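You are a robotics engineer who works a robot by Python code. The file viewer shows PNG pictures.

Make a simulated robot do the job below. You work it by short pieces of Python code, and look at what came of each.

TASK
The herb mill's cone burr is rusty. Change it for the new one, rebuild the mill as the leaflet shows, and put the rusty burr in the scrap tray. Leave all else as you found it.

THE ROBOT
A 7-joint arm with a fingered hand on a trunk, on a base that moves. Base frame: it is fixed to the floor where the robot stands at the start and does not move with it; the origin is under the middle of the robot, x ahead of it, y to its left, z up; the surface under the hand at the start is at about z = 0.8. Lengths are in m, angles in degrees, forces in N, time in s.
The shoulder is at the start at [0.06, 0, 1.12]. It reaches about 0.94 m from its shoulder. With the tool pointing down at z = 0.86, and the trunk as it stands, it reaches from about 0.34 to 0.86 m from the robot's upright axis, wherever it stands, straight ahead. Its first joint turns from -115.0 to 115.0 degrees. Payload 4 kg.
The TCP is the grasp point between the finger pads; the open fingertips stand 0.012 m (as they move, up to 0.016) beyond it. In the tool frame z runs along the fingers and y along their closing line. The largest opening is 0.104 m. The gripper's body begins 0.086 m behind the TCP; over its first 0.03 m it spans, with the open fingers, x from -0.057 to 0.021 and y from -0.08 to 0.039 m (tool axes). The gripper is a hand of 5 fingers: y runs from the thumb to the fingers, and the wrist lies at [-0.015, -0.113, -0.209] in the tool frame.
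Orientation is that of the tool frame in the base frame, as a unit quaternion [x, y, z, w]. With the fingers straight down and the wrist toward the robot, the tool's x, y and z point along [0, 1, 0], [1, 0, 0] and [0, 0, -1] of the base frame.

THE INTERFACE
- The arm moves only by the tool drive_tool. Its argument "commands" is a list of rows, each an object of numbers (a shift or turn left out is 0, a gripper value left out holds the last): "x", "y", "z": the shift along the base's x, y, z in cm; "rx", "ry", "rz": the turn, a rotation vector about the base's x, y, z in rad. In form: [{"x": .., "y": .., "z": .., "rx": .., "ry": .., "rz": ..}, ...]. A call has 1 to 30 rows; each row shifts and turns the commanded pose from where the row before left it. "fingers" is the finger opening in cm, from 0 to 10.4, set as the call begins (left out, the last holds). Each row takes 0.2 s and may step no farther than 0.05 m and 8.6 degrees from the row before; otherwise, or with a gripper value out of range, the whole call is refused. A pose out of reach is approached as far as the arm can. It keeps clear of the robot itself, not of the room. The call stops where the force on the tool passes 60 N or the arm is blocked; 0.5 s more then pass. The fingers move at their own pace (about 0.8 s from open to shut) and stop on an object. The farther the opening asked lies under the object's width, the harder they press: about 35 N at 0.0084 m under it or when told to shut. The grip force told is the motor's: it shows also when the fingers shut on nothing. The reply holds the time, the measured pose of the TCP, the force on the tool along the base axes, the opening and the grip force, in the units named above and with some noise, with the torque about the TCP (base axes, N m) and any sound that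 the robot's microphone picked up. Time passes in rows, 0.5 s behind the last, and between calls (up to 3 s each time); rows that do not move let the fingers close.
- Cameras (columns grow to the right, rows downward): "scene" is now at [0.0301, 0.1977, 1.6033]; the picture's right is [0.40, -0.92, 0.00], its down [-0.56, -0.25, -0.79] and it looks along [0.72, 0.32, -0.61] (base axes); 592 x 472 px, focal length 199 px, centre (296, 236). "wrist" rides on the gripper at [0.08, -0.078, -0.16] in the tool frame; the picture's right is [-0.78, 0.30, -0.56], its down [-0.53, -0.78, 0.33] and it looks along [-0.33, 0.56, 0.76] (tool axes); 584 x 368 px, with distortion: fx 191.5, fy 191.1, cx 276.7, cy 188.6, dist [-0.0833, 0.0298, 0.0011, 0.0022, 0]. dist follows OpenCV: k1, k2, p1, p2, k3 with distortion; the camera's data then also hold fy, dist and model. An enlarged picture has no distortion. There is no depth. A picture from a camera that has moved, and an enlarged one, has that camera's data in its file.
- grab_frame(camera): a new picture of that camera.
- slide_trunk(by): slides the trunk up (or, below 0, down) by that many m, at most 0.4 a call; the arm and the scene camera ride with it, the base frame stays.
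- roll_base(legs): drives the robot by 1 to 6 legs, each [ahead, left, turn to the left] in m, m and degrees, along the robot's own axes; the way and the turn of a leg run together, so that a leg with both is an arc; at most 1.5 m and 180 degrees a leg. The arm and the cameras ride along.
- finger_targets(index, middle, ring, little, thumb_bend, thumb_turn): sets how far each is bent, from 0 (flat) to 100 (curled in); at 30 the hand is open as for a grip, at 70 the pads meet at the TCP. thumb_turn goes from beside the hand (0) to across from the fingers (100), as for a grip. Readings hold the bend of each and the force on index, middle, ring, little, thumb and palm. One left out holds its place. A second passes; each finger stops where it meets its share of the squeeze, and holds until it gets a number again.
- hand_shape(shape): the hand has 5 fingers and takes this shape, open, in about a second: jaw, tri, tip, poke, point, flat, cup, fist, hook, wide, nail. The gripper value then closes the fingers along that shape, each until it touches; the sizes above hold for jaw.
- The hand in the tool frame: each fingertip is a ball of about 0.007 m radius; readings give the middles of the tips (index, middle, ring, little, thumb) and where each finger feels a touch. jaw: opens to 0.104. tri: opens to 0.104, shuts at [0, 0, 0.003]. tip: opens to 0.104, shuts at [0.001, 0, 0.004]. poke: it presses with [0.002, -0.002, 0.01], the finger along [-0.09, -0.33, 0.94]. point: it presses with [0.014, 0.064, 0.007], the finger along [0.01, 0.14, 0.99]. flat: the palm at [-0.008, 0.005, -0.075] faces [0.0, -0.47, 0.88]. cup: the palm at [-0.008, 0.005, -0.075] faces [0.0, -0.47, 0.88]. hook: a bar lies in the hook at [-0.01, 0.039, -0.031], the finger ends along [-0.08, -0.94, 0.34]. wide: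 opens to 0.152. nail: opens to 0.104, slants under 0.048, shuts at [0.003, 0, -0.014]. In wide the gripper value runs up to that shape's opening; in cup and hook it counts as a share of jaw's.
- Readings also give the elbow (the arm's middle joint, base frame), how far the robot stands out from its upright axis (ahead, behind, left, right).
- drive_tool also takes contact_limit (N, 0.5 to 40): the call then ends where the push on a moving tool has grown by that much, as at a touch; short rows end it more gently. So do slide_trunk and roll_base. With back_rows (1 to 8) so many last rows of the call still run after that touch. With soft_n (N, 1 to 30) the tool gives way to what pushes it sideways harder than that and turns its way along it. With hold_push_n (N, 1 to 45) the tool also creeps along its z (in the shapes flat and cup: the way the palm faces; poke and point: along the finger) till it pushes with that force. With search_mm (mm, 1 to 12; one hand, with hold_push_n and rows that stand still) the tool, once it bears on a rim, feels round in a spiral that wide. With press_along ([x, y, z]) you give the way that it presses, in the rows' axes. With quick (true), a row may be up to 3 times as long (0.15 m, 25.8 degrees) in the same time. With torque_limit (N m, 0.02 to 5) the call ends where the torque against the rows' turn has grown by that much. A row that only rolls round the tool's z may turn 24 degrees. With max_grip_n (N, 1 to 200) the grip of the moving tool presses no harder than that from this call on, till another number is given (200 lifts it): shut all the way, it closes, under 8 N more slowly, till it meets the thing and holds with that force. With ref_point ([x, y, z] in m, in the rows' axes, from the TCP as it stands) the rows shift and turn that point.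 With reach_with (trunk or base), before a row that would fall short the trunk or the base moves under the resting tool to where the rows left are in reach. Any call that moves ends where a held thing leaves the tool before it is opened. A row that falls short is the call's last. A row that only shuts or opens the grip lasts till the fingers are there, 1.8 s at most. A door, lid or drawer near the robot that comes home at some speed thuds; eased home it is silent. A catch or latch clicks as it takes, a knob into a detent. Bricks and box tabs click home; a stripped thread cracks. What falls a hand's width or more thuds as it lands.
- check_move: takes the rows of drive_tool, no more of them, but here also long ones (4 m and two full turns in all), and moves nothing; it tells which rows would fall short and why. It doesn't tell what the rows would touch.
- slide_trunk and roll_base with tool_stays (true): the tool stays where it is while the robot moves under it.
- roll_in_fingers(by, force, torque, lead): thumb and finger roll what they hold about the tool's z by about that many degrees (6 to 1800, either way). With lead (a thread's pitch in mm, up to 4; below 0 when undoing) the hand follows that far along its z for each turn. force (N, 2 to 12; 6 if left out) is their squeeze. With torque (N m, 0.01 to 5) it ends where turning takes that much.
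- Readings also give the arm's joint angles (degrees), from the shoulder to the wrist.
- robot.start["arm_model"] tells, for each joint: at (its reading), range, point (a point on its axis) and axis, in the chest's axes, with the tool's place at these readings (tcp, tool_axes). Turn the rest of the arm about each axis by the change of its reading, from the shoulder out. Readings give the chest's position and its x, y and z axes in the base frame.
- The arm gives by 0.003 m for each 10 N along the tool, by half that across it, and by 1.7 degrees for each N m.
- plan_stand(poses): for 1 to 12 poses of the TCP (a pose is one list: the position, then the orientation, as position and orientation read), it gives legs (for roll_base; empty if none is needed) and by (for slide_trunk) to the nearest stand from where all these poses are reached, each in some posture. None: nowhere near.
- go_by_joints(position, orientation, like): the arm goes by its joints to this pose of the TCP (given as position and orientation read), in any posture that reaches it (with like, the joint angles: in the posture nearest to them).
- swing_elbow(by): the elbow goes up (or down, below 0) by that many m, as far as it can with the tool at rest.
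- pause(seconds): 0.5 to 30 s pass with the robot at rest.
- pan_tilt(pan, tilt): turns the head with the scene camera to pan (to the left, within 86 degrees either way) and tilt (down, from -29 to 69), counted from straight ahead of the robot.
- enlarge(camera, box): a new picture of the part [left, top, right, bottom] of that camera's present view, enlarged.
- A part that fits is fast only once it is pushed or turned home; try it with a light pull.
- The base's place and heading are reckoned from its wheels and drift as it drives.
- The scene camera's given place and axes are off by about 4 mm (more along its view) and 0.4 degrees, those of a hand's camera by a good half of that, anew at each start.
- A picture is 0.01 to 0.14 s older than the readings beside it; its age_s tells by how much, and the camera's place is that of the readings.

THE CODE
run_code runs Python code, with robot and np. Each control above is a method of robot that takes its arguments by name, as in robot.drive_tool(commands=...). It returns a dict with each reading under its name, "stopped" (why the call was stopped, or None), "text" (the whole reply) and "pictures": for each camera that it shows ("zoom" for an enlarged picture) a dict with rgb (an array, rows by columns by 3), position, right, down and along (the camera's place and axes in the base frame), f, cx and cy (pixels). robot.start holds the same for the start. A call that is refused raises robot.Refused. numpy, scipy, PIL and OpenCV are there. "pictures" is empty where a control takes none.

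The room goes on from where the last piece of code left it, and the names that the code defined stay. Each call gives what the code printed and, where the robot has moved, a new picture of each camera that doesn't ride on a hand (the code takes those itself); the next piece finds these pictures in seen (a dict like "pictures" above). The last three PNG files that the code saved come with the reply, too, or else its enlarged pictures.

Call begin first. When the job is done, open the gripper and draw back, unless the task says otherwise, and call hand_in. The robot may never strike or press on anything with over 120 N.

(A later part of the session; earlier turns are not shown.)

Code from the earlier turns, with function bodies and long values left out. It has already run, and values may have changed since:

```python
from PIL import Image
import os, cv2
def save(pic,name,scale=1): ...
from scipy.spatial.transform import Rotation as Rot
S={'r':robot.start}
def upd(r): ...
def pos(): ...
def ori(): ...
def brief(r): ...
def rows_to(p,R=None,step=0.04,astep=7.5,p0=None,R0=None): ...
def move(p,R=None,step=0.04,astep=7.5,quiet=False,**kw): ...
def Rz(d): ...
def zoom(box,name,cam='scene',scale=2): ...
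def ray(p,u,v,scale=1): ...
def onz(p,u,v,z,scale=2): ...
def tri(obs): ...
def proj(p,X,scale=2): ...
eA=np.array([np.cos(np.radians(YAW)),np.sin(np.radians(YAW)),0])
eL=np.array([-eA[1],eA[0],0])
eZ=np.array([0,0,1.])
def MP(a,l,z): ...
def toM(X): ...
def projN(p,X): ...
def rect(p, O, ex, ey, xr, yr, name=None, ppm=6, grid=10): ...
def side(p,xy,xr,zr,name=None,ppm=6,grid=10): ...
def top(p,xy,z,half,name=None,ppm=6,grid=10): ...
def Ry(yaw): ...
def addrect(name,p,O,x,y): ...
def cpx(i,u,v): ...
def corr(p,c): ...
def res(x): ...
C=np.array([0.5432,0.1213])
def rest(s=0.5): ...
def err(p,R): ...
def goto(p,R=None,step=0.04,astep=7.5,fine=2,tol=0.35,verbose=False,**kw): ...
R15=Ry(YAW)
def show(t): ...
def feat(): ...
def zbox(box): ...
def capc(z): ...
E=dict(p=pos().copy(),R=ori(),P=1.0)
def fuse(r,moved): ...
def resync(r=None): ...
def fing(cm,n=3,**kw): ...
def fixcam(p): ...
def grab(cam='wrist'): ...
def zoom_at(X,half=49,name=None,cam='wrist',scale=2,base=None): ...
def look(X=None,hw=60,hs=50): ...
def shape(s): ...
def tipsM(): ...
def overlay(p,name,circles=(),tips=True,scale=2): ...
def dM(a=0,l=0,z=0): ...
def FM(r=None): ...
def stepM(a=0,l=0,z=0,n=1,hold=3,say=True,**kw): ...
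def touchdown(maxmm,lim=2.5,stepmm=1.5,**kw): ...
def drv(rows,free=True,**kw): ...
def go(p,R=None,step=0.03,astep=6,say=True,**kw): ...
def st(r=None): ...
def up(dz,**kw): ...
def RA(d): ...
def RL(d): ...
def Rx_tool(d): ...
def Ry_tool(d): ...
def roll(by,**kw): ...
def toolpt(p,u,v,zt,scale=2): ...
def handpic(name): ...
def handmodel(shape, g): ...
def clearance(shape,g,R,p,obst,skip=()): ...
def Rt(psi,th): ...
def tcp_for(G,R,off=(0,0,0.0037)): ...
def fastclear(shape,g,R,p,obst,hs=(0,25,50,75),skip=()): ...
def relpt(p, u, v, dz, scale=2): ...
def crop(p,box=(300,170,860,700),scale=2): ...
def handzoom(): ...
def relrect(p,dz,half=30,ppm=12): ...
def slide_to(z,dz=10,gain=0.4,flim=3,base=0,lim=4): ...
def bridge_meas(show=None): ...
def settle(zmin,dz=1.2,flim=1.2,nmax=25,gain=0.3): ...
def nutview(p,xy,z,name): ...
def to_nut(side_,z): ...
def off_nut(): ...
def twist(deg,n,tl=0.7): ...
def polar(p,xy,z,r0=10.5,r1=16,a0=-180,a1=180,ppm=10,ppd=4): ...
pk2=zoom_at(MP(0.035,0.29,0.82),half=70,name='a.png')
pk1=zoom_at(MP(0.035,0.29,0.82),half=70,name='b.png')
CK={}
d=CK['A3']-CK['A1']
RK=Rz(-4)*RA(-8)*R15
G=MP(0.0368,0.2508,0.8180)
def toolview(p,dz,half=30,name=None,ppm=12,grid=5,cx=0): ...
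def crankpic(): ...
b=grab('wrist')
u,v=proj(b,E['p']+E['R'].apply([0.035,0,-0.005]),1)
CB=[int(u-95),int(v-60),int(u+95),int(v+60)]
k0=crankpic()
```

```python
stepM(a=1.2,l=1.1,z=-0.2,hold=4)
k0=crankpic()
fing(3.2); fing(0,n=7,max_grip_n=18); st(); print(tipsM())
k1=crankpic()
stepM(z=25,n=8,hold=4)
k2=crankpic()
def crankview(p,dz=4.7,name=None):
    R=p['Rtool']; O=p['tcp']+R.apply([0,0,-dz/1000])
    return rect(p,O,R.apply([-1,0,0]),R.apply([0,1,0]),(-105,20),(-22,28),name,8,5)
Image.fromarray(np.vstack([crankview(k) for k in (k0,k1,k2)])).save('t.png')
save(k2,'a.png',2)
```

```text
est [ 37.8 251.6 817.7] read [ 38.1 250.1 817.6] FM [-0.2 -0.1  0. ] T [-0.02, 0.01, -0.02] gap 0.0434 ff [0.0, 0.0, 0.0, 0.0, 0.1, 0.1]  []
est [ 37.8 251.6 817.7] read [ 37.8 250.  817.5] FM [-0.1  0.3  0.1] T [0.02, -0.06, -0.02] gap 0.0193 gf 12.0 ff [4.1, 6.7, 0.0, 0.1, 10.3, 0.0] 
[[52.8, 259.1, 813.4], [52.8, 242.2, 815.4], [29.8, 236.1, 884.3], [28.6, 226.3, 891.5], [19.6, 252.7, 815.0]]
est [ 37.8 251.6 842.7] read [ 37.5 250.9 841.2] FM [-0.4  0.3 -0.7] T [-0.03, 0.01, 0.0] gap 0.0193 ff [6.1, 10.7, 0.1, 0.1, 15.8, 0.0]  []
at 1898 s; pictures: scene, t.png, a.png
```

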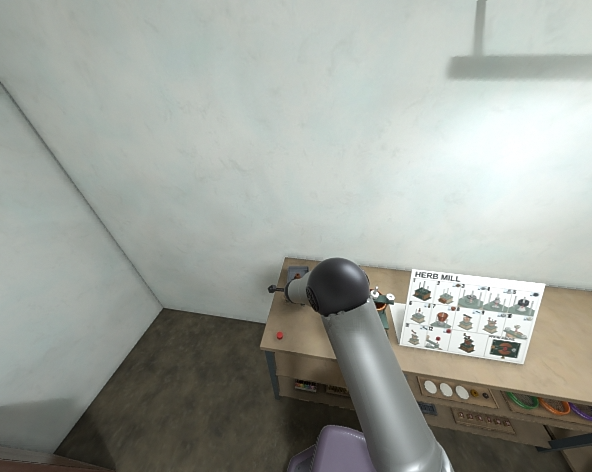

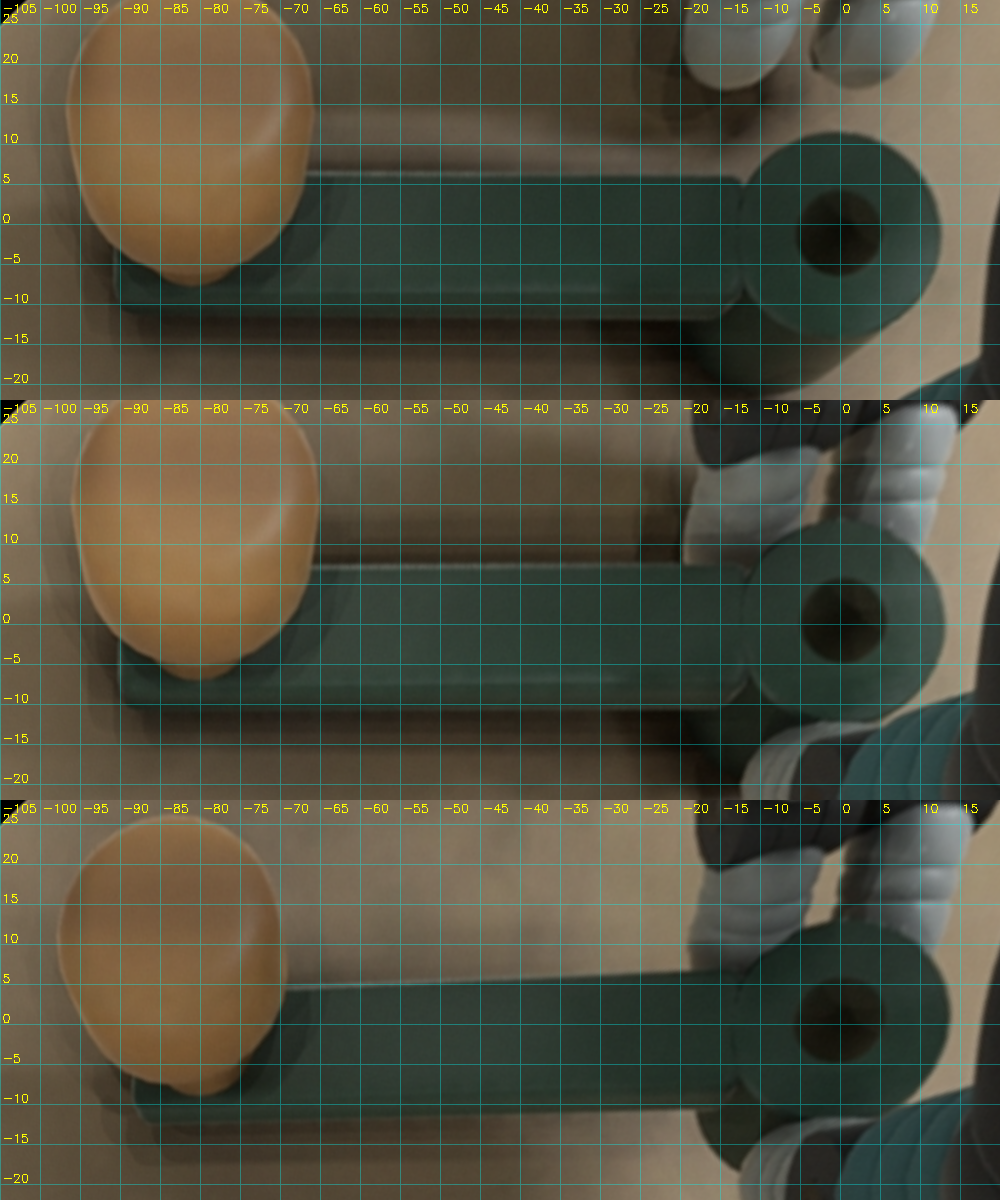

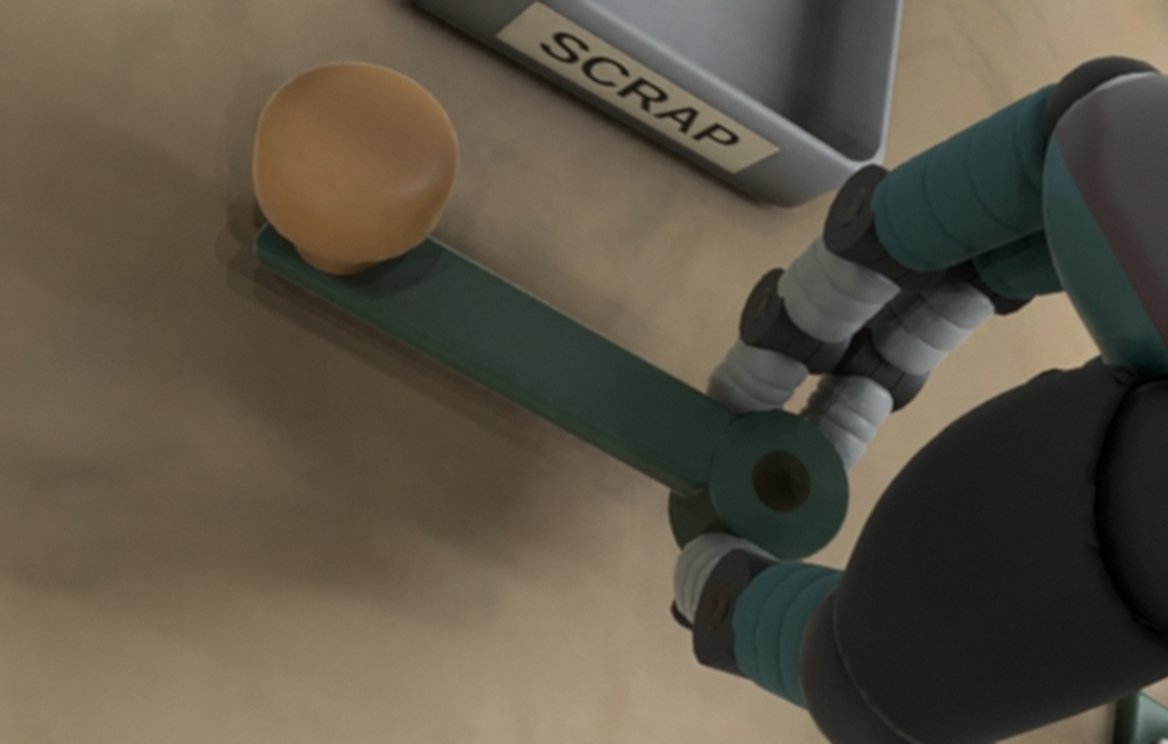

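```python
RK2=RA(8)*R15
go(E['p']+[0,0,0.06],RK2,step=0.01,astep=2.5)
go(np.r_[E['p'][:2],1.095],step=0.015)
go(MP(0,0,1.095),step=0.012); rest(); st(); print(S['r']['elbow'])
k3=crankpic(); save(k3,'a.png',2)
Image.fromarray(np.vstack([crankview(k) for k in (k2,k3)])).save('t.png')
s3=zoom_at(MP(0,0.035,1.06),half=34,cam='scene',name='c.png')
```

```text
est [ 37.5 251.5 902.8] read [ 36.3 251.1 903.2] FM [-0.1 -0.1 -1. ] T [-0.04, 0.03, -0.01] gap 0.0188 gf 18.5 ff [5.7, 11.5, 0.0, 0.0, 16.1, 0.0] 
est [  37.6  251.2 1094.7] read [  38.1  250.1 1093.9] FM [-0.4 -0.  -1.1] T [-0.06, -0.02, -0.01] gap 0.0189 gf 18.5 ff [6.2, 11.8, 0.1, 0.0, 15.8, 0.0] 
est [  -0.3   -0.3 1094.4] read [  -1.    -1.  1092.8] FM [ 0.2  0.1 -0.7] T [-0.05, -0.01, -0.03] gap 0.0184 gf 17.7 ff [5.7, 12.9, 0.1, 0.0, 16.4, 0.0] 
est [  -0.3   -0.3 1094.4] read [  -1.1   -0.9 1093.8] FM [ 0.1 -0.1 -0.8] T [-0.05, -0.01, -0.01] gap 0.0184 gf 17.8 ff [5.7, 12.9, 0.0, 0.0, 16.3, 0.1] 
[0.1406, -0.0657, 1.4549]
at 1909 s; pictures: scene, a.png, t.png, c.png
```

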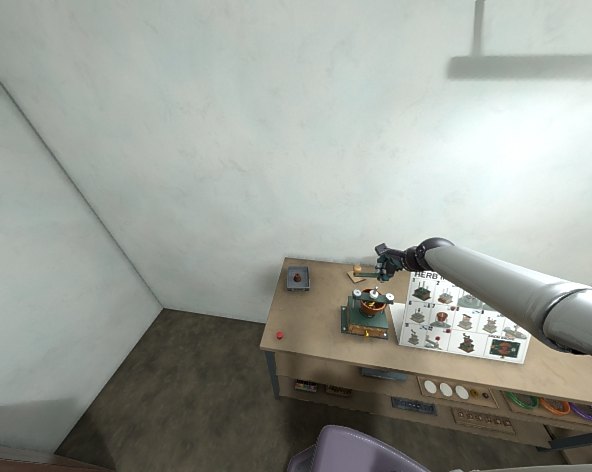

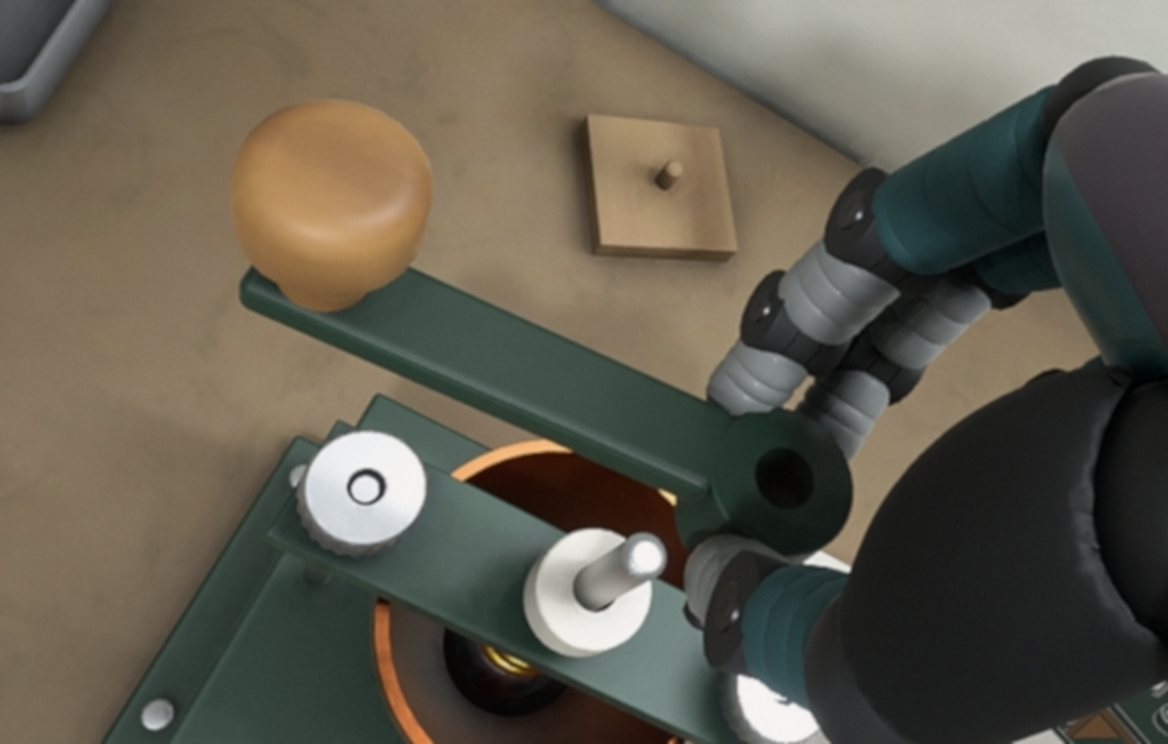

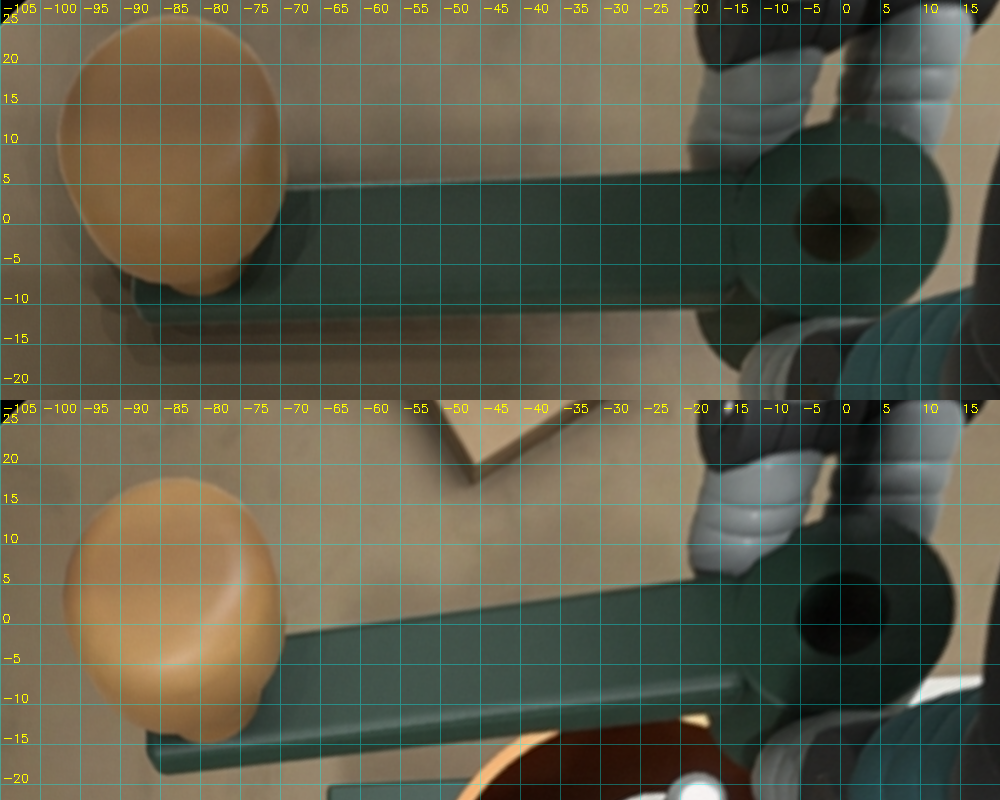

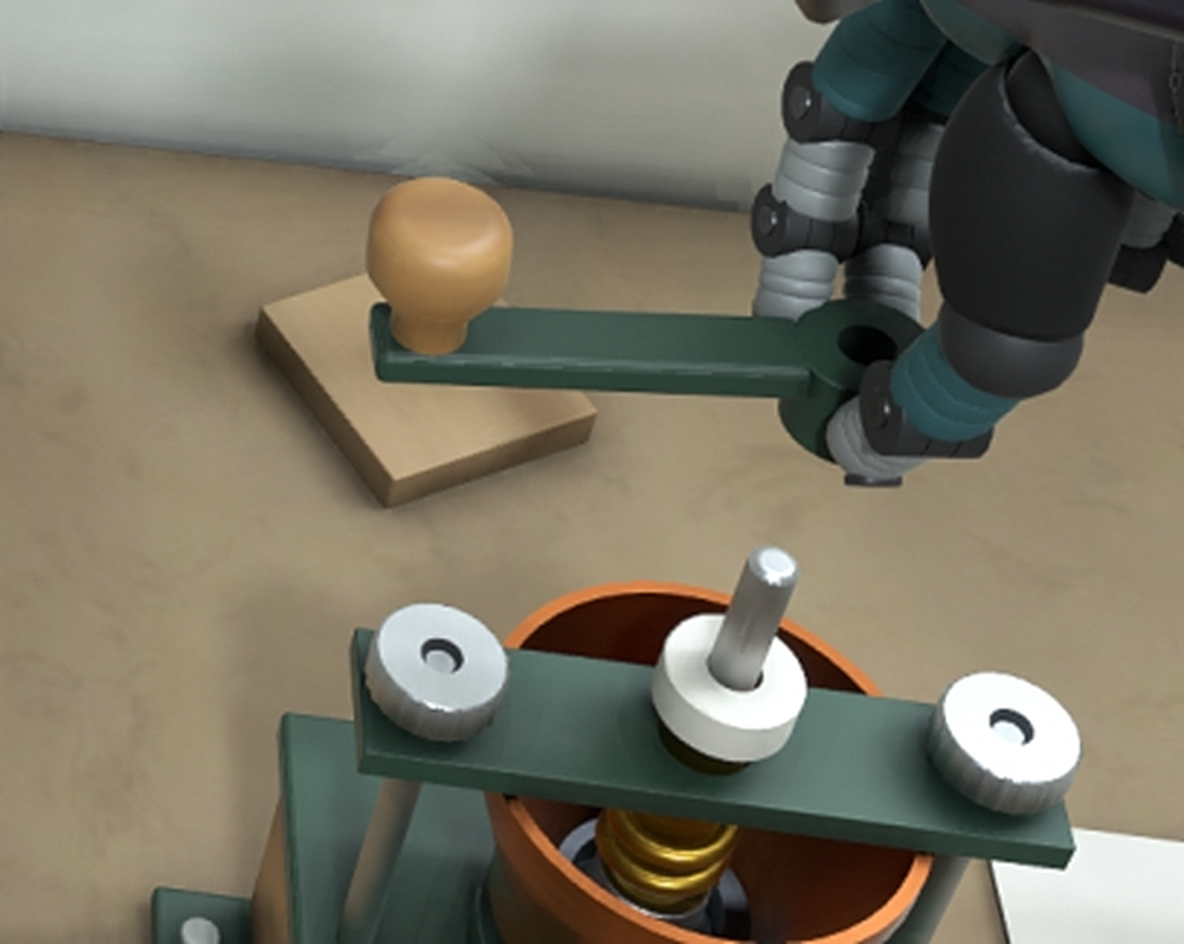

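```python
RK3=Rz(-1.5)*RA(12.5)*R15
go(MP(0,0,1.085),RK3,step=0.004,astep=1.5); rest(); st()
def crank_model():
    an=np.linspace(0,2*np.pi,40,endpoint=False); c,s_=np.cos(an),np.sin(an); P=[]
    P.append(np.c_[12.9*c,12.9*s_,0*c]); P.append(np.c_[5.5*c,5.5*s_,0*c]); P.append(np.c_[12.9*c,12.9*s_,0*c-20])
    t=np.linspace(13,90.4,25)
    for a_,z_ in ((7.4,-0.4),(-7.4,-0.4),(-7.4,-6.5)): P.append(np.c_[0*t+a_,t,0*t+z_])
    P.append(np.c_[np.linspace(-7,7,6),np.full(6,90.4),np.full(6,-0.5)])
    P.append(np.c_[7*c,81.5+7*s_,0*c])
    return np.vstack(P)
def crank_overlay(p,O,R,name,box=None,scale=2):
    Pm=crank_model()/1000; W=O+R.apply(Pm[:,:1]*eA+Pm[:,1:2]*eL+Pm[:,2:]*eZ)
    im=np.array(Image.fromarray(p['rgb']).resize((p['rgb'].shape[1]*scale,p['rgb'].shape[0]*scale),Image.LANCZOS))
    im=(255*(im/255.)**0.7).astype('uint8')
    u,v=projN(p,W)
    for uu,vv in zip(u,v): cv2.circle(im,(int(round((uu+.5)*scale-.5)),int(round((vv+.5)*scale-.5))),1,(255,255,0),-1)
    Image.fromarray(im).save(name)
k4=crankpic()
O4=k4['tcp']+k4['Rtool'].apply([-0.0004,0.0013,-0.0047]); print(toM(O4)*1000)
crank_overlay(k4,O4,Rot.identity(),'a.png')
O0=k0['tcp']+k0['Rtool'].apply([0.0003,-0.001,-0.0047])
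crank_overlay(k0,O0,k0['Rtool']*R15.inv(),'b.png')
a=np.hstack([top(k4,C,1.035,20,None,ppm=16,grid=5),(255*(top(k4,C,O4[2],20,None,ppm=16,grid=5)/255.)**0.7).astype('uint8')])
Image.fromarray(a).save('t.png')
```

```text
est [   0.1    0.1 1084.9] read [   0.3    0.6 1084.5] FM [-0.3 -0.1 -0.8] T [-0.09, -0.01, 0.02] gap 0.0185 gf 17.8 ff [6.2, 11.5, 0.1, 0.0, 15.0, 0.0] 
est [   0.1    0.1 1084.9] read [  -0.2    0.6 1084.5] FM [-0.3 -0.4 -1.1] T [-0.04, -0.03, 0.01] gap 0.0185 gf 17.6 ff [6.2, 11.5, 0.0, 0.1, 15.2, 0.0] 
[   1.0573   -1.1839 1089.2208]
at 1912 s; pictures: scene, a.png, b.png, t.png
```

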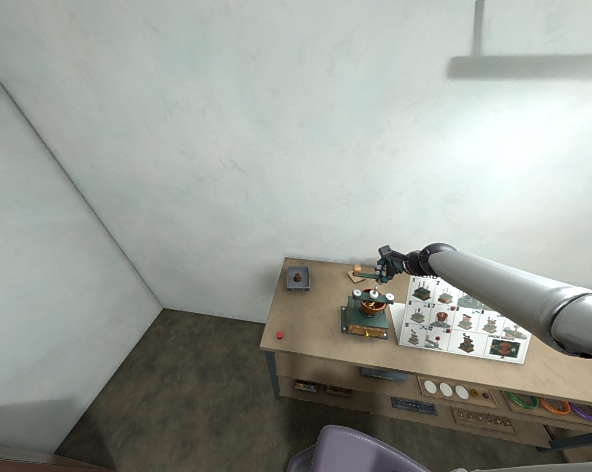

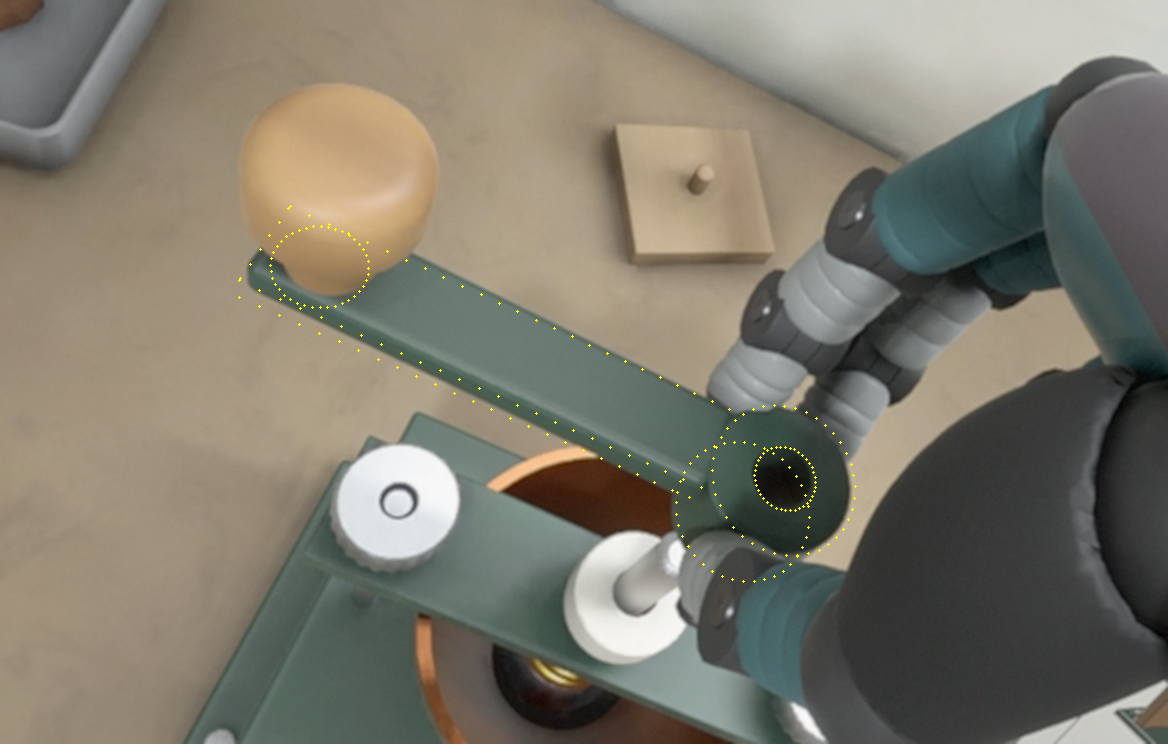

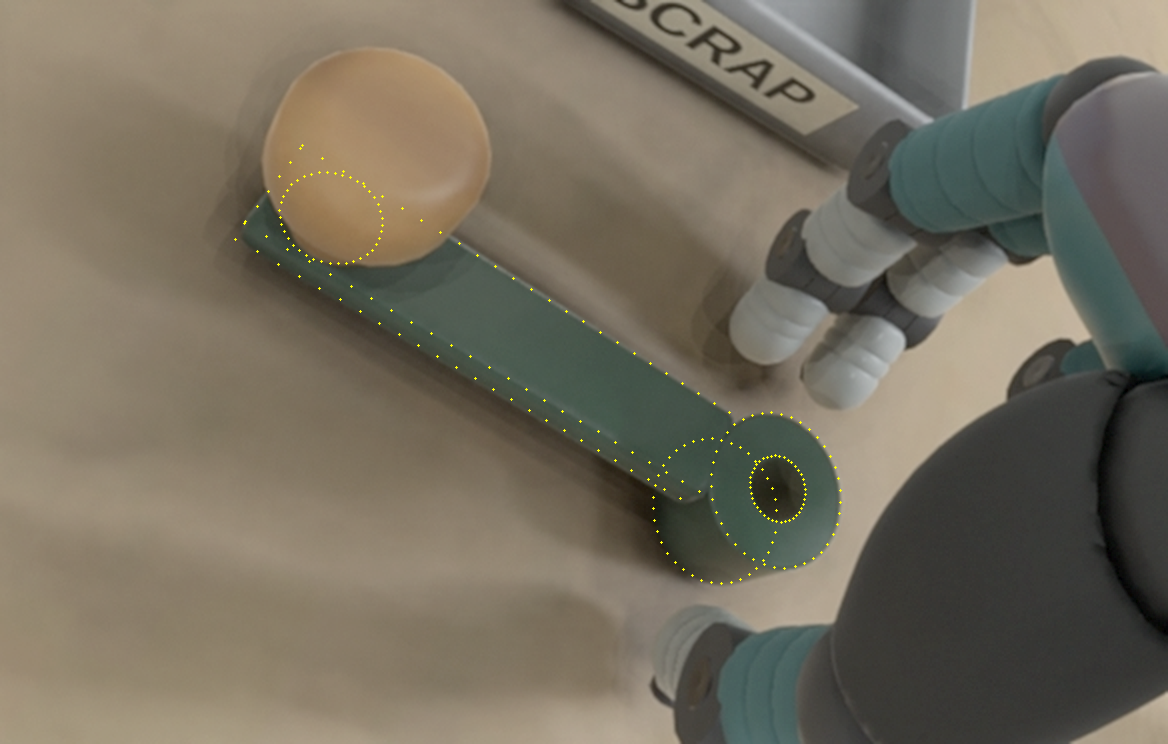

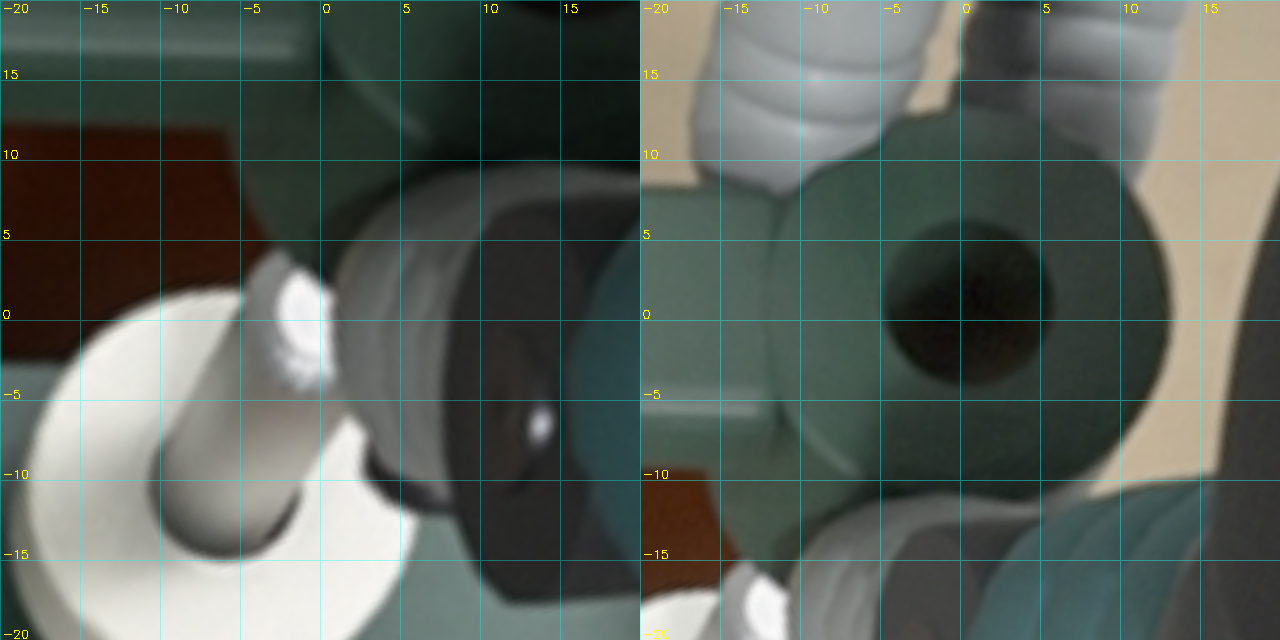

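```python
stepM(a=-1.0,hold=3)
r=stepM(z=-30,n=8,hold=4,contact_limit=3)
k5=crankpic(); O5=k5['tcp']+k5['Rtool'].apply([0.0002,0.0013,-0.0047]); crank_overlay(k5,O5,Rot.identity(),'b.png')
if not r['stopped']: settle(1.032,dz=1.3,flim=1.5)
k6=crankpic(); O6=k6['tcp']+k6['Rtool'].apply([0.0002,0.0013,-0.0047]); crank_overlay(k6,O6,Rot.identity(),'a.png')
```

```text
est [  -0.9    0.1 1084.9] read [  -0.8    0.4 1085.5] FM [-0.1  0.2 -0.8] T [-0.03, -0.04, 0.01] gap 0.0182 ff [5.6, 12.2, 0.1, 0.0, 15.2, 0.1]  []
est [  -0.9    0.1 1054.9] read [  -0.4   -0.9 1054.8] FM [-0.  -0.2 -1. ] T [-0.05, -0.01, 0.0] gap 0.0188 ff [5.5, 11.6, 0.1, 0.0, 15.3, 0.0]  []
est [  -0.9    0.1 1053.6] read [  -1.6   -1.3 1054.9] FM [-0.2  0.4 -0.9] T [-0.02, -0.03, 0.01] gap 0.0188 ff [5.5, 11.6, 0.1, 0.0, 15.2, 0.0]  []
est [  -0.9    0.1 1052.3] read [  -1.3    0.8 1052.1] FM [ 0.1 -0.5 -1.3] T [-0.05, 0.05, -0.01] gap 0.0188 ff [5.5, 11.7, 0.0, 0.0, 15.2, 0.0]  []
est [  -0.9    0.1 1051. ] read [  -2.3   -1.2 1050.7] FM [-0.  -0.1 -0.8] T [-0.01, 0.01, -0.01] gap 0.0188 ff [5.9, 10.9, 0.0, 0.1, 14.7, 0.1]  []
est [  -0.9    0.1 1049.7] read [  -1.6    0.  1050.1] FM [ 0.1  0.1 -0.5] T [-0.04, -0.02, 0.02] gap 0.0188 ff [5.9, 10.9, 0.0, 0.1, 14.8, 0.0]  []
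est [  -0.9    0.1 1048.4] read [  -2.     0.  1049.9] FM [ 0.4 -0.1  1.1] T [-0.01, 0.0, -0.02] gap 0.0189 ff [5.7, 12.0, 0.0, 0.0, 15.2, 0.0]  []
est [  -0.9    0.1 1047.1] read [  -1.1   -0.4 1048.5] FM [-0.   0.1  3.5] T [-0.05, -0.03, -0.01] gap 0.0188 ff [5.8, 12.1, 0.0, 0.0, 15.8, 0.1]  []
at 1921 s; pictures: scene, b.png, a.png
```

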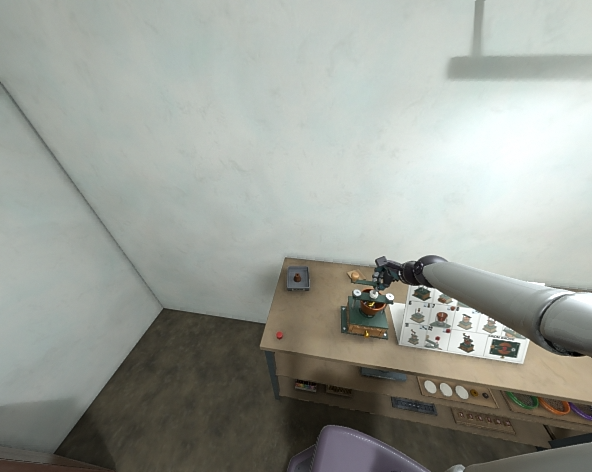

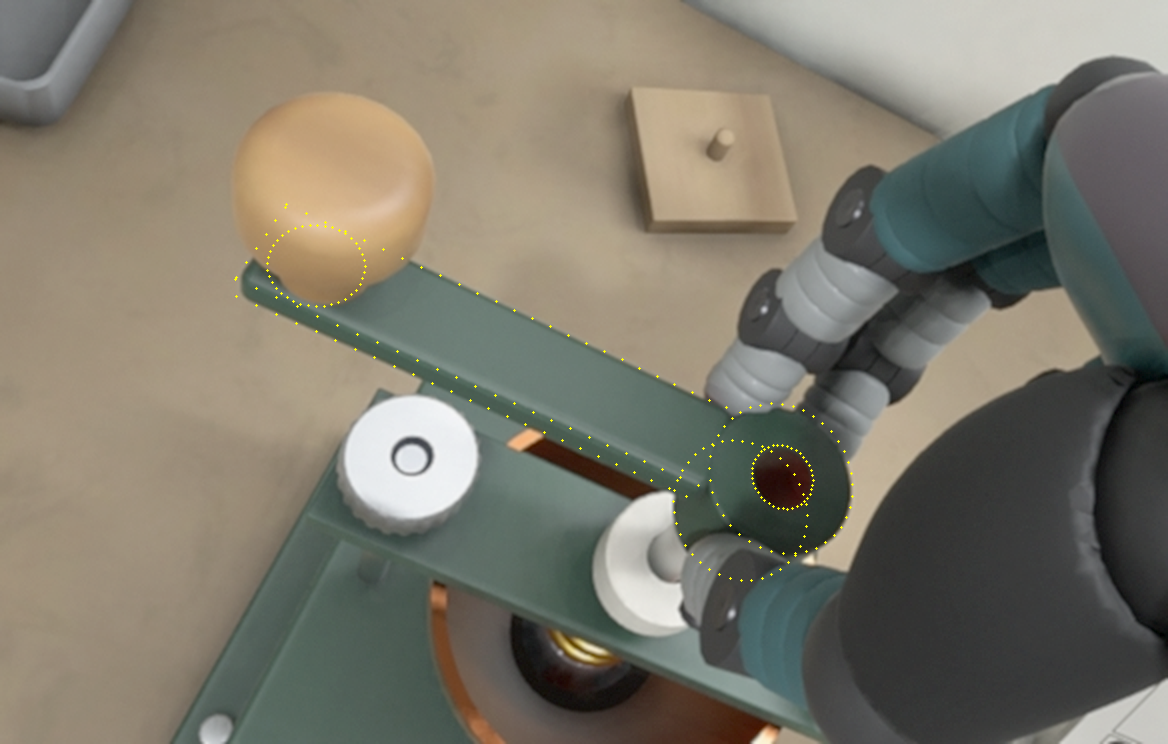

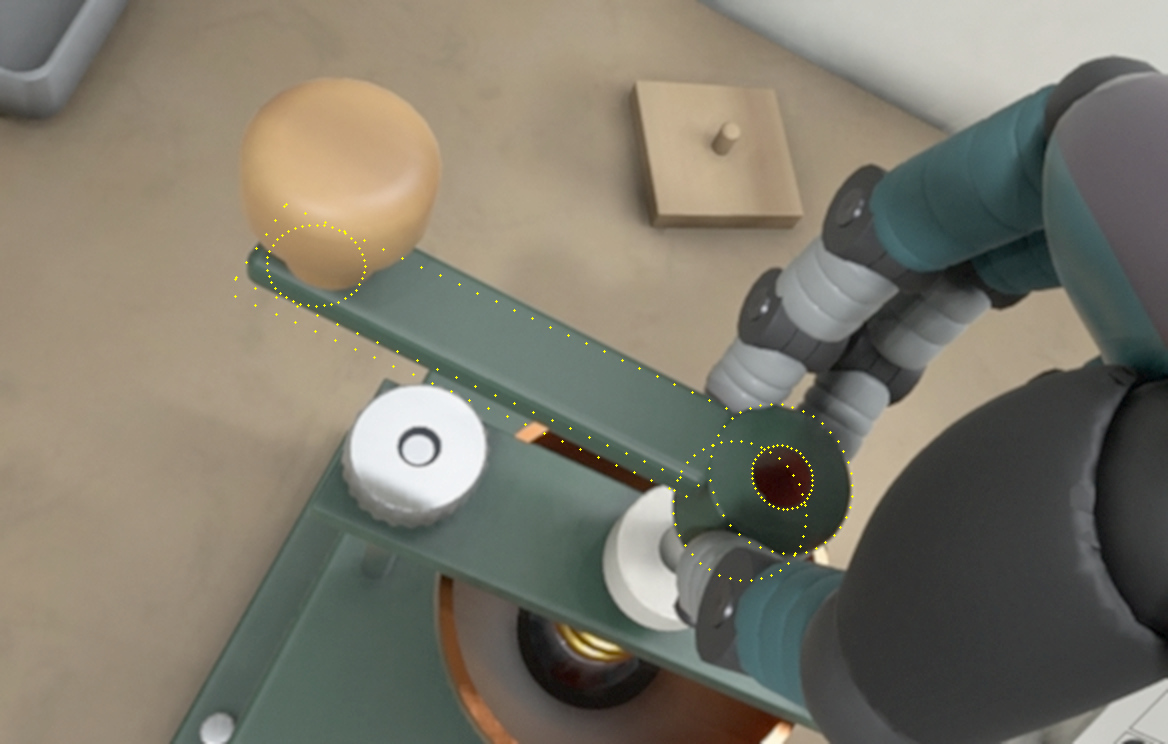

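```python
def avgFT(n=6):
    F=[];T=[]
    for i in range(n):
        r=rest(); F.append(FM(r)); t=np.array(r['torque']); T.append([t@eA,t@eL,t[2]])
    return np.mean(F,0),np.mean(T,0)
F1,T1=avgFT(8); print(F1.round(2),T1.round(3))
s=zoom_at(MP(0,0.01,1.03),half=25,cam='scene',name='c.png')
p=zoom_at(MP(0,0.0,1.03),half=49)
overlay(p,'a.png',[(MP(0,0,1.0),0.005),(MP(0,0,1.0),0.014),(MP(0,0,1.034),0.0129),(MP(0,0,1.054),0.0129),(MP(0,0,1.054),0.0054)],tips=False)
stepM(z=4,n=2,hold=3)
F0,T0=avgFT(8); print(F0.round(2),T0.round(3)); dF=F1-F0; dT=T1-T0; print('dF',dF.round(2),'contact a,l mm',-dT[1]/dF[2]*1000,dT[0]/dF[2]*1000)
```

```text
[-0.54 -0.04  4.23] [-0.05  -0.014 -0.02 ]
est [  -0.9    0.1 1051.1] read [  -1.6   -0.8 1051.1] FM [-0.1 -0.  -1.2] T [0.0, -0.03, 0.03] gap 0.0183 ff [4.7, 12.6, 0.0, 0.1, 16.0, 0.0]  []
[ 0.05  0.02 -0.99] [-0.042  0.011 -0.004]
dF [-0.59 -0.06  5.22] contact a,l mm 4.795021739295897 -1.541942336457798
at 1930 s; pictures: scene, c.png, a.png
```

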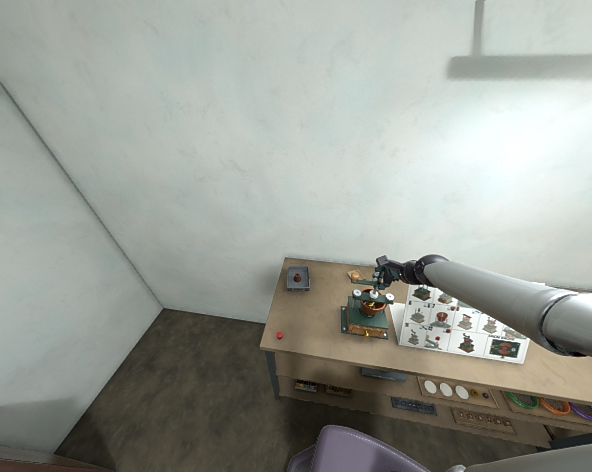

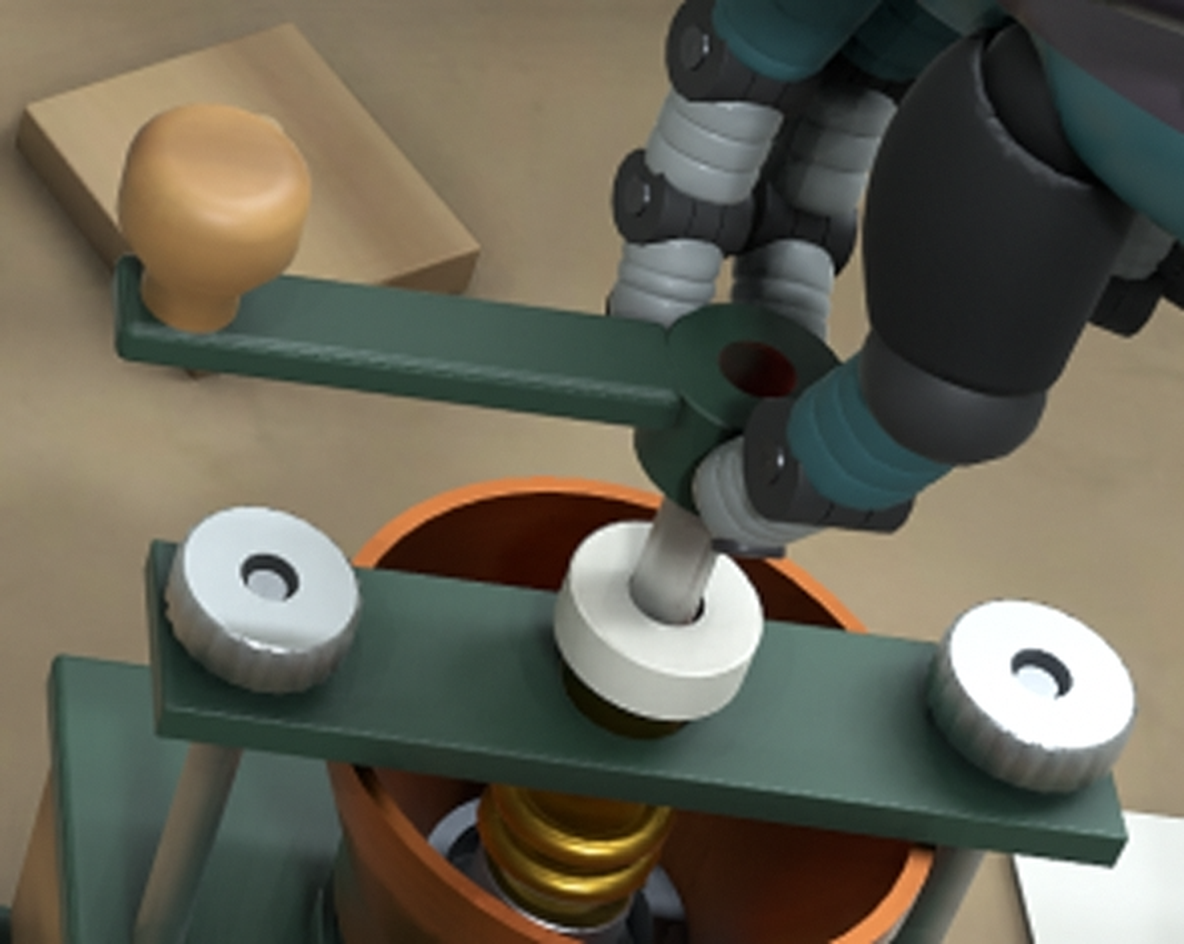

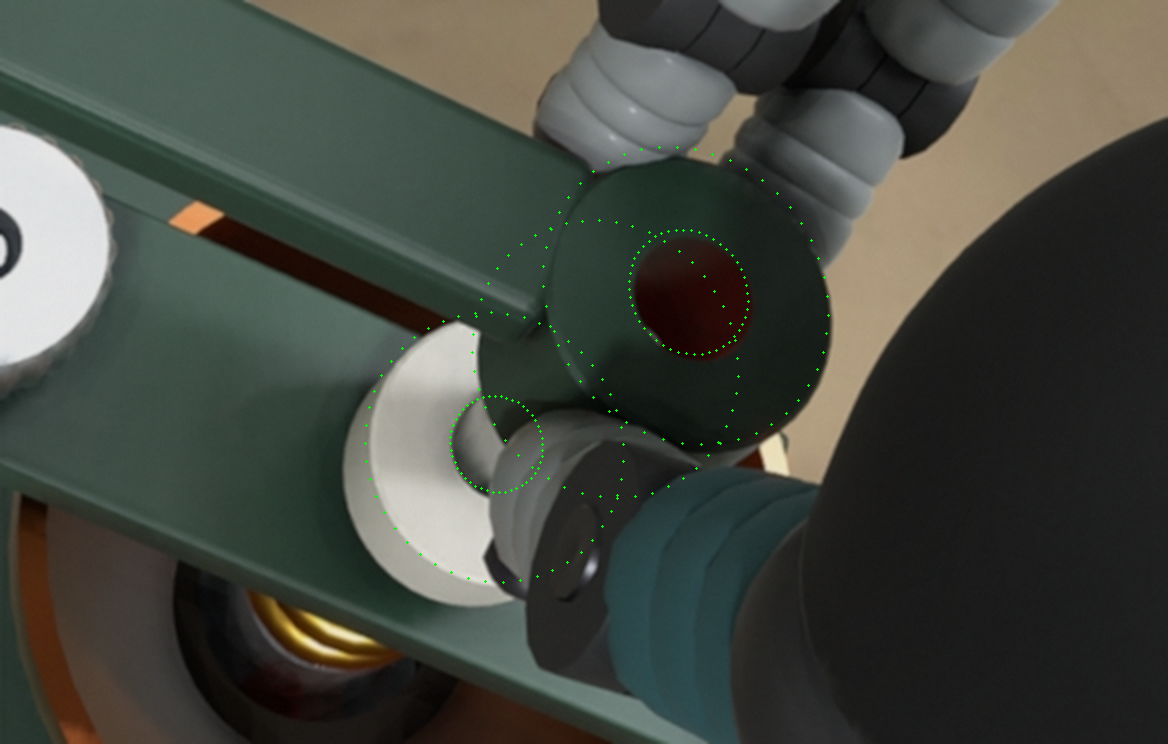

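```python
stepM(z=1.5,hold=1)
go(E['p']+0.0007*eA-0.0002*eL,RL(-3)*E['R'],astep=1.5,say=False); rest(); st()
settle(1.032,dz=1.3,flim=1.5)
p=zoom_at(MP(0,0.0,1.03),half=49)
z=E['p'][2]+0.0045
overlay(p,'a.png',[(MP(0,0,1.0),0.005),(MP(0,0,1.0),0.014),(MP(0,0,z-0.02),0.0129),(MP(0,0,z),0.0129),(MP(0,0,z),0.0054)],tips=False)
```

```text
est [  -0.9    0.1 1052.6] read [  -2.3   -1.1 1053.2] FM [ 0.8  1.2 -0.9] T [-0.05, -0.01, 0.01] gap 0.0184 ff [4.9, 11.7, 0.0, 0.0, 15.1, 0.0]  []
est [  -0.2   -0.1 1052.6] read [  -0.6   -0.9 1052.4] FM [-0.1 -0.4 -1. ] T [-0.01, 0.0, 0.0] gap 0.0184 gf 17.5 ff [4.9, 11.7, 0.0, 0.0, 15.2, 0.1] 
est [  -0.2   -0.1 1051.3] read [  -1.1    0.7 1051.9] FM [ 0.  -0.1 -1.2] T [-0.11, -0.04, 0.0] gap 0.0184 ff [4.8, 11.7, 0.0, 0.0, 15.3, 0.0]  []
est [  -0.2   -0.1 1050. ] read [  -0.8    0.5 1049.5] FM [ 0.1  0.1 -0.6] T [-0.05, -0.01, 0.04] gap 0.0184 ff [4.9, 11.8, 0.1, 0.0, 15.2, 0.0]  []
est [  -0.2   -0.1 1048.7] read [  -1.9   -0.2 1049.1] FM [ 0.4  0.2 -0.7] T [-0.04, -0.02, 0.01] gap 0.0184 ff [5.5, 12.0, 0.0, 0.0, 15.6, 0.1]  []
est [  -0.2   -0.1 1047.4] read [  -2.1   -0.1 1048.7] FM [0.7 0.3 0.2] T [-0.04, -0.05, -0.02] gap 0.0184 ff [5.7, 12.5, 0.0, 0.0, 15.3, 0.1]  []
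est [  -0.2   -0.1 1046.1] read [  -0.6   -0.3 1048.1] FM [1.5 0.1 2.4] T [-0.05, -0.06, -0.05] gap 0.0188 ff [6.1, 12.9, 0.0, 0.1, 15.2, 0.0]  []
at 1937 s; pictures: scene, a.png
```

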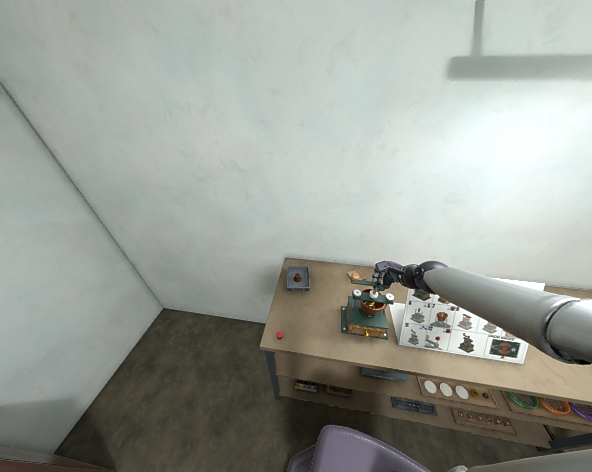

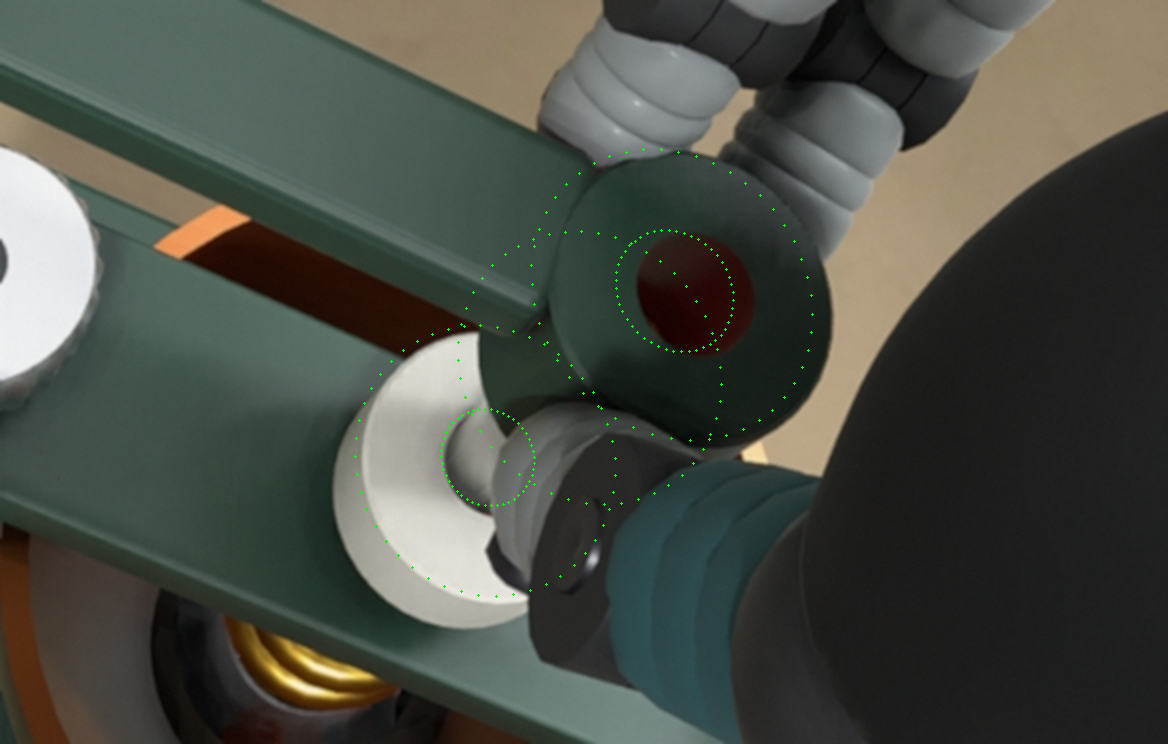

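```python
for i in range(6):
    F,T=avgFT(2); print('  ',F.round(2),T.round(3))
    if F[2]<0.3: break
    c=np.clip(F[:2]*0.5,-0.7,0.7)
    stepM(a=c[0],l=c[1],hold=3)
if FM()[2]<1.0: settle(1.032,dz=1.3,flim=1.8,gain=0.4)
p=zoom_at(MP(0,0.0,1.03),half=49)
z=E['p'][2]+0.0055
overlay(p,'a.png',[(MP(0,0,1.0),0.005),(MP(0,0,1.0),0.014),(MP(0,0,z-0.02),0.0129),(MP(0,0,z),0.0129),(MP(0,0,z),0.0054)],tips=False)
```

```text
[ 1.66 -0.3   2.84] [-0.041 -0.056 -0.005]
est [   0.5   -0.2 1046.1] read [  -2.1   -0.7 1045.2] FM [1.4 0.4 0.5] T [-0.05, -0.07, 0.01] gap 0.0187 ff [6.0, 12.3, 0.1, 0.1, 14.9, 0.0]  []
   [ 1.64  0.52 -0.9 ] [-0.037 -0.042  0.005]
est [   1.    -0.2 1044.8] read [  -0.9   -0.6 1044.8] FM [ 0.3  0.1 -0.5] T [-0.03, -0.02, -0.01] gap 0.0187 ff [5.6, 11.9, 0.0, 0.0, 15.5, 0.1]  []
est [   1.    -0.2 1043.5] read [  -1.2    0.7 1044.3] FM [ 0.4  0.1 -0.6] T [-0.06, 0.0, 0.0] gap 0.0187 ff [5.7, 11.9, 0.0, 0.0, 15.3, 0.1]  []
est [   1.    -0.2 1042.2] read [  -1.4    0.3 1042.6] FM [ 0.1 -0.2 -1. ] T [-0.05, -0.01, 0.02] gap 0.0189 ff [5.3, 12.2, 0.0, 0.0, 15.0, 0.0]  []
est [   1.    -0.2 1040.9] read [   0.5    0.5 1041. ] FM [-0.1  0.7 -1. ] T [-0.03, 0.01, -0.01] gap 0.0194 ff [5.5, 12.2, 0.0, 0.0, 16.4, 0.1]  []
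est [   1.    -0.2 1039.6] read [  -0.3    0.2 1040.2] FM [ 0.5  0.5 -1.1] T [0.0, 0.01, 0.0] gap 0.0194 ff [4.8, 12.7, 0.0, 0.0, 15.6, 0.0]  []
est [   1.    -0.2 1038.3] read [   0.1    0.4 1038.3] FM [1.1 2.  0.3] T [-0.02, 0.0, 0.03] gap 0.0194 ff [5.4, 12.9, 0.0, 0.0, 15.6, 0.0]  []
est [   1.4    0.3 1037. ] read [   0.5   -0.  1037.3] FM [-0.2  2.1  0. ] T [-0.01, 0.02, -0.01] gap 0.0194 ff [5.1, 11.9, 0.0, 0.0, 16.3, 0.0]  []
est [   1.4    0.8 1035.7] read [   1.4    0.6 1036.3] FM [-0.9  1.1 -0. ] T [-0.01, 0.01, 0.0] gap 0.0194 ff [4.8, 11.9, 0.1, 0.1, 16.1, 0.0]  []
est [   1.1    1.2 1034.4] read [  -0.3    1.5 1034.2] FM [-0.6  0.9 -0.7] T [-0.02, 0.0, -0.04] gap 0.0194 ff [4.6, 12.1, 0.0, 0.0, 16.2, 0.0]  []
est [   1.1    1.5 1033.1] read [   1.     0.9 1033.2] FM [-0.1  0.5 -1. ] T [-0.06, 0.01, 0.01] gap 0.0194 ff [4.5, 12.4, 0.0, 0.0, 16.1, 0.0]  []
est [   1.1    1.5 1031.8] read [   0.2    1.3 1032.6] FM [-0.6  0.2 -0.5] T [-0.02, -0.01, 0.03] gap 0.0191 ff [4.3, 12.5, 0.0, 0.0, 16.3, 0.1]  []
at 1950 s; pictures: scene, a.png
```

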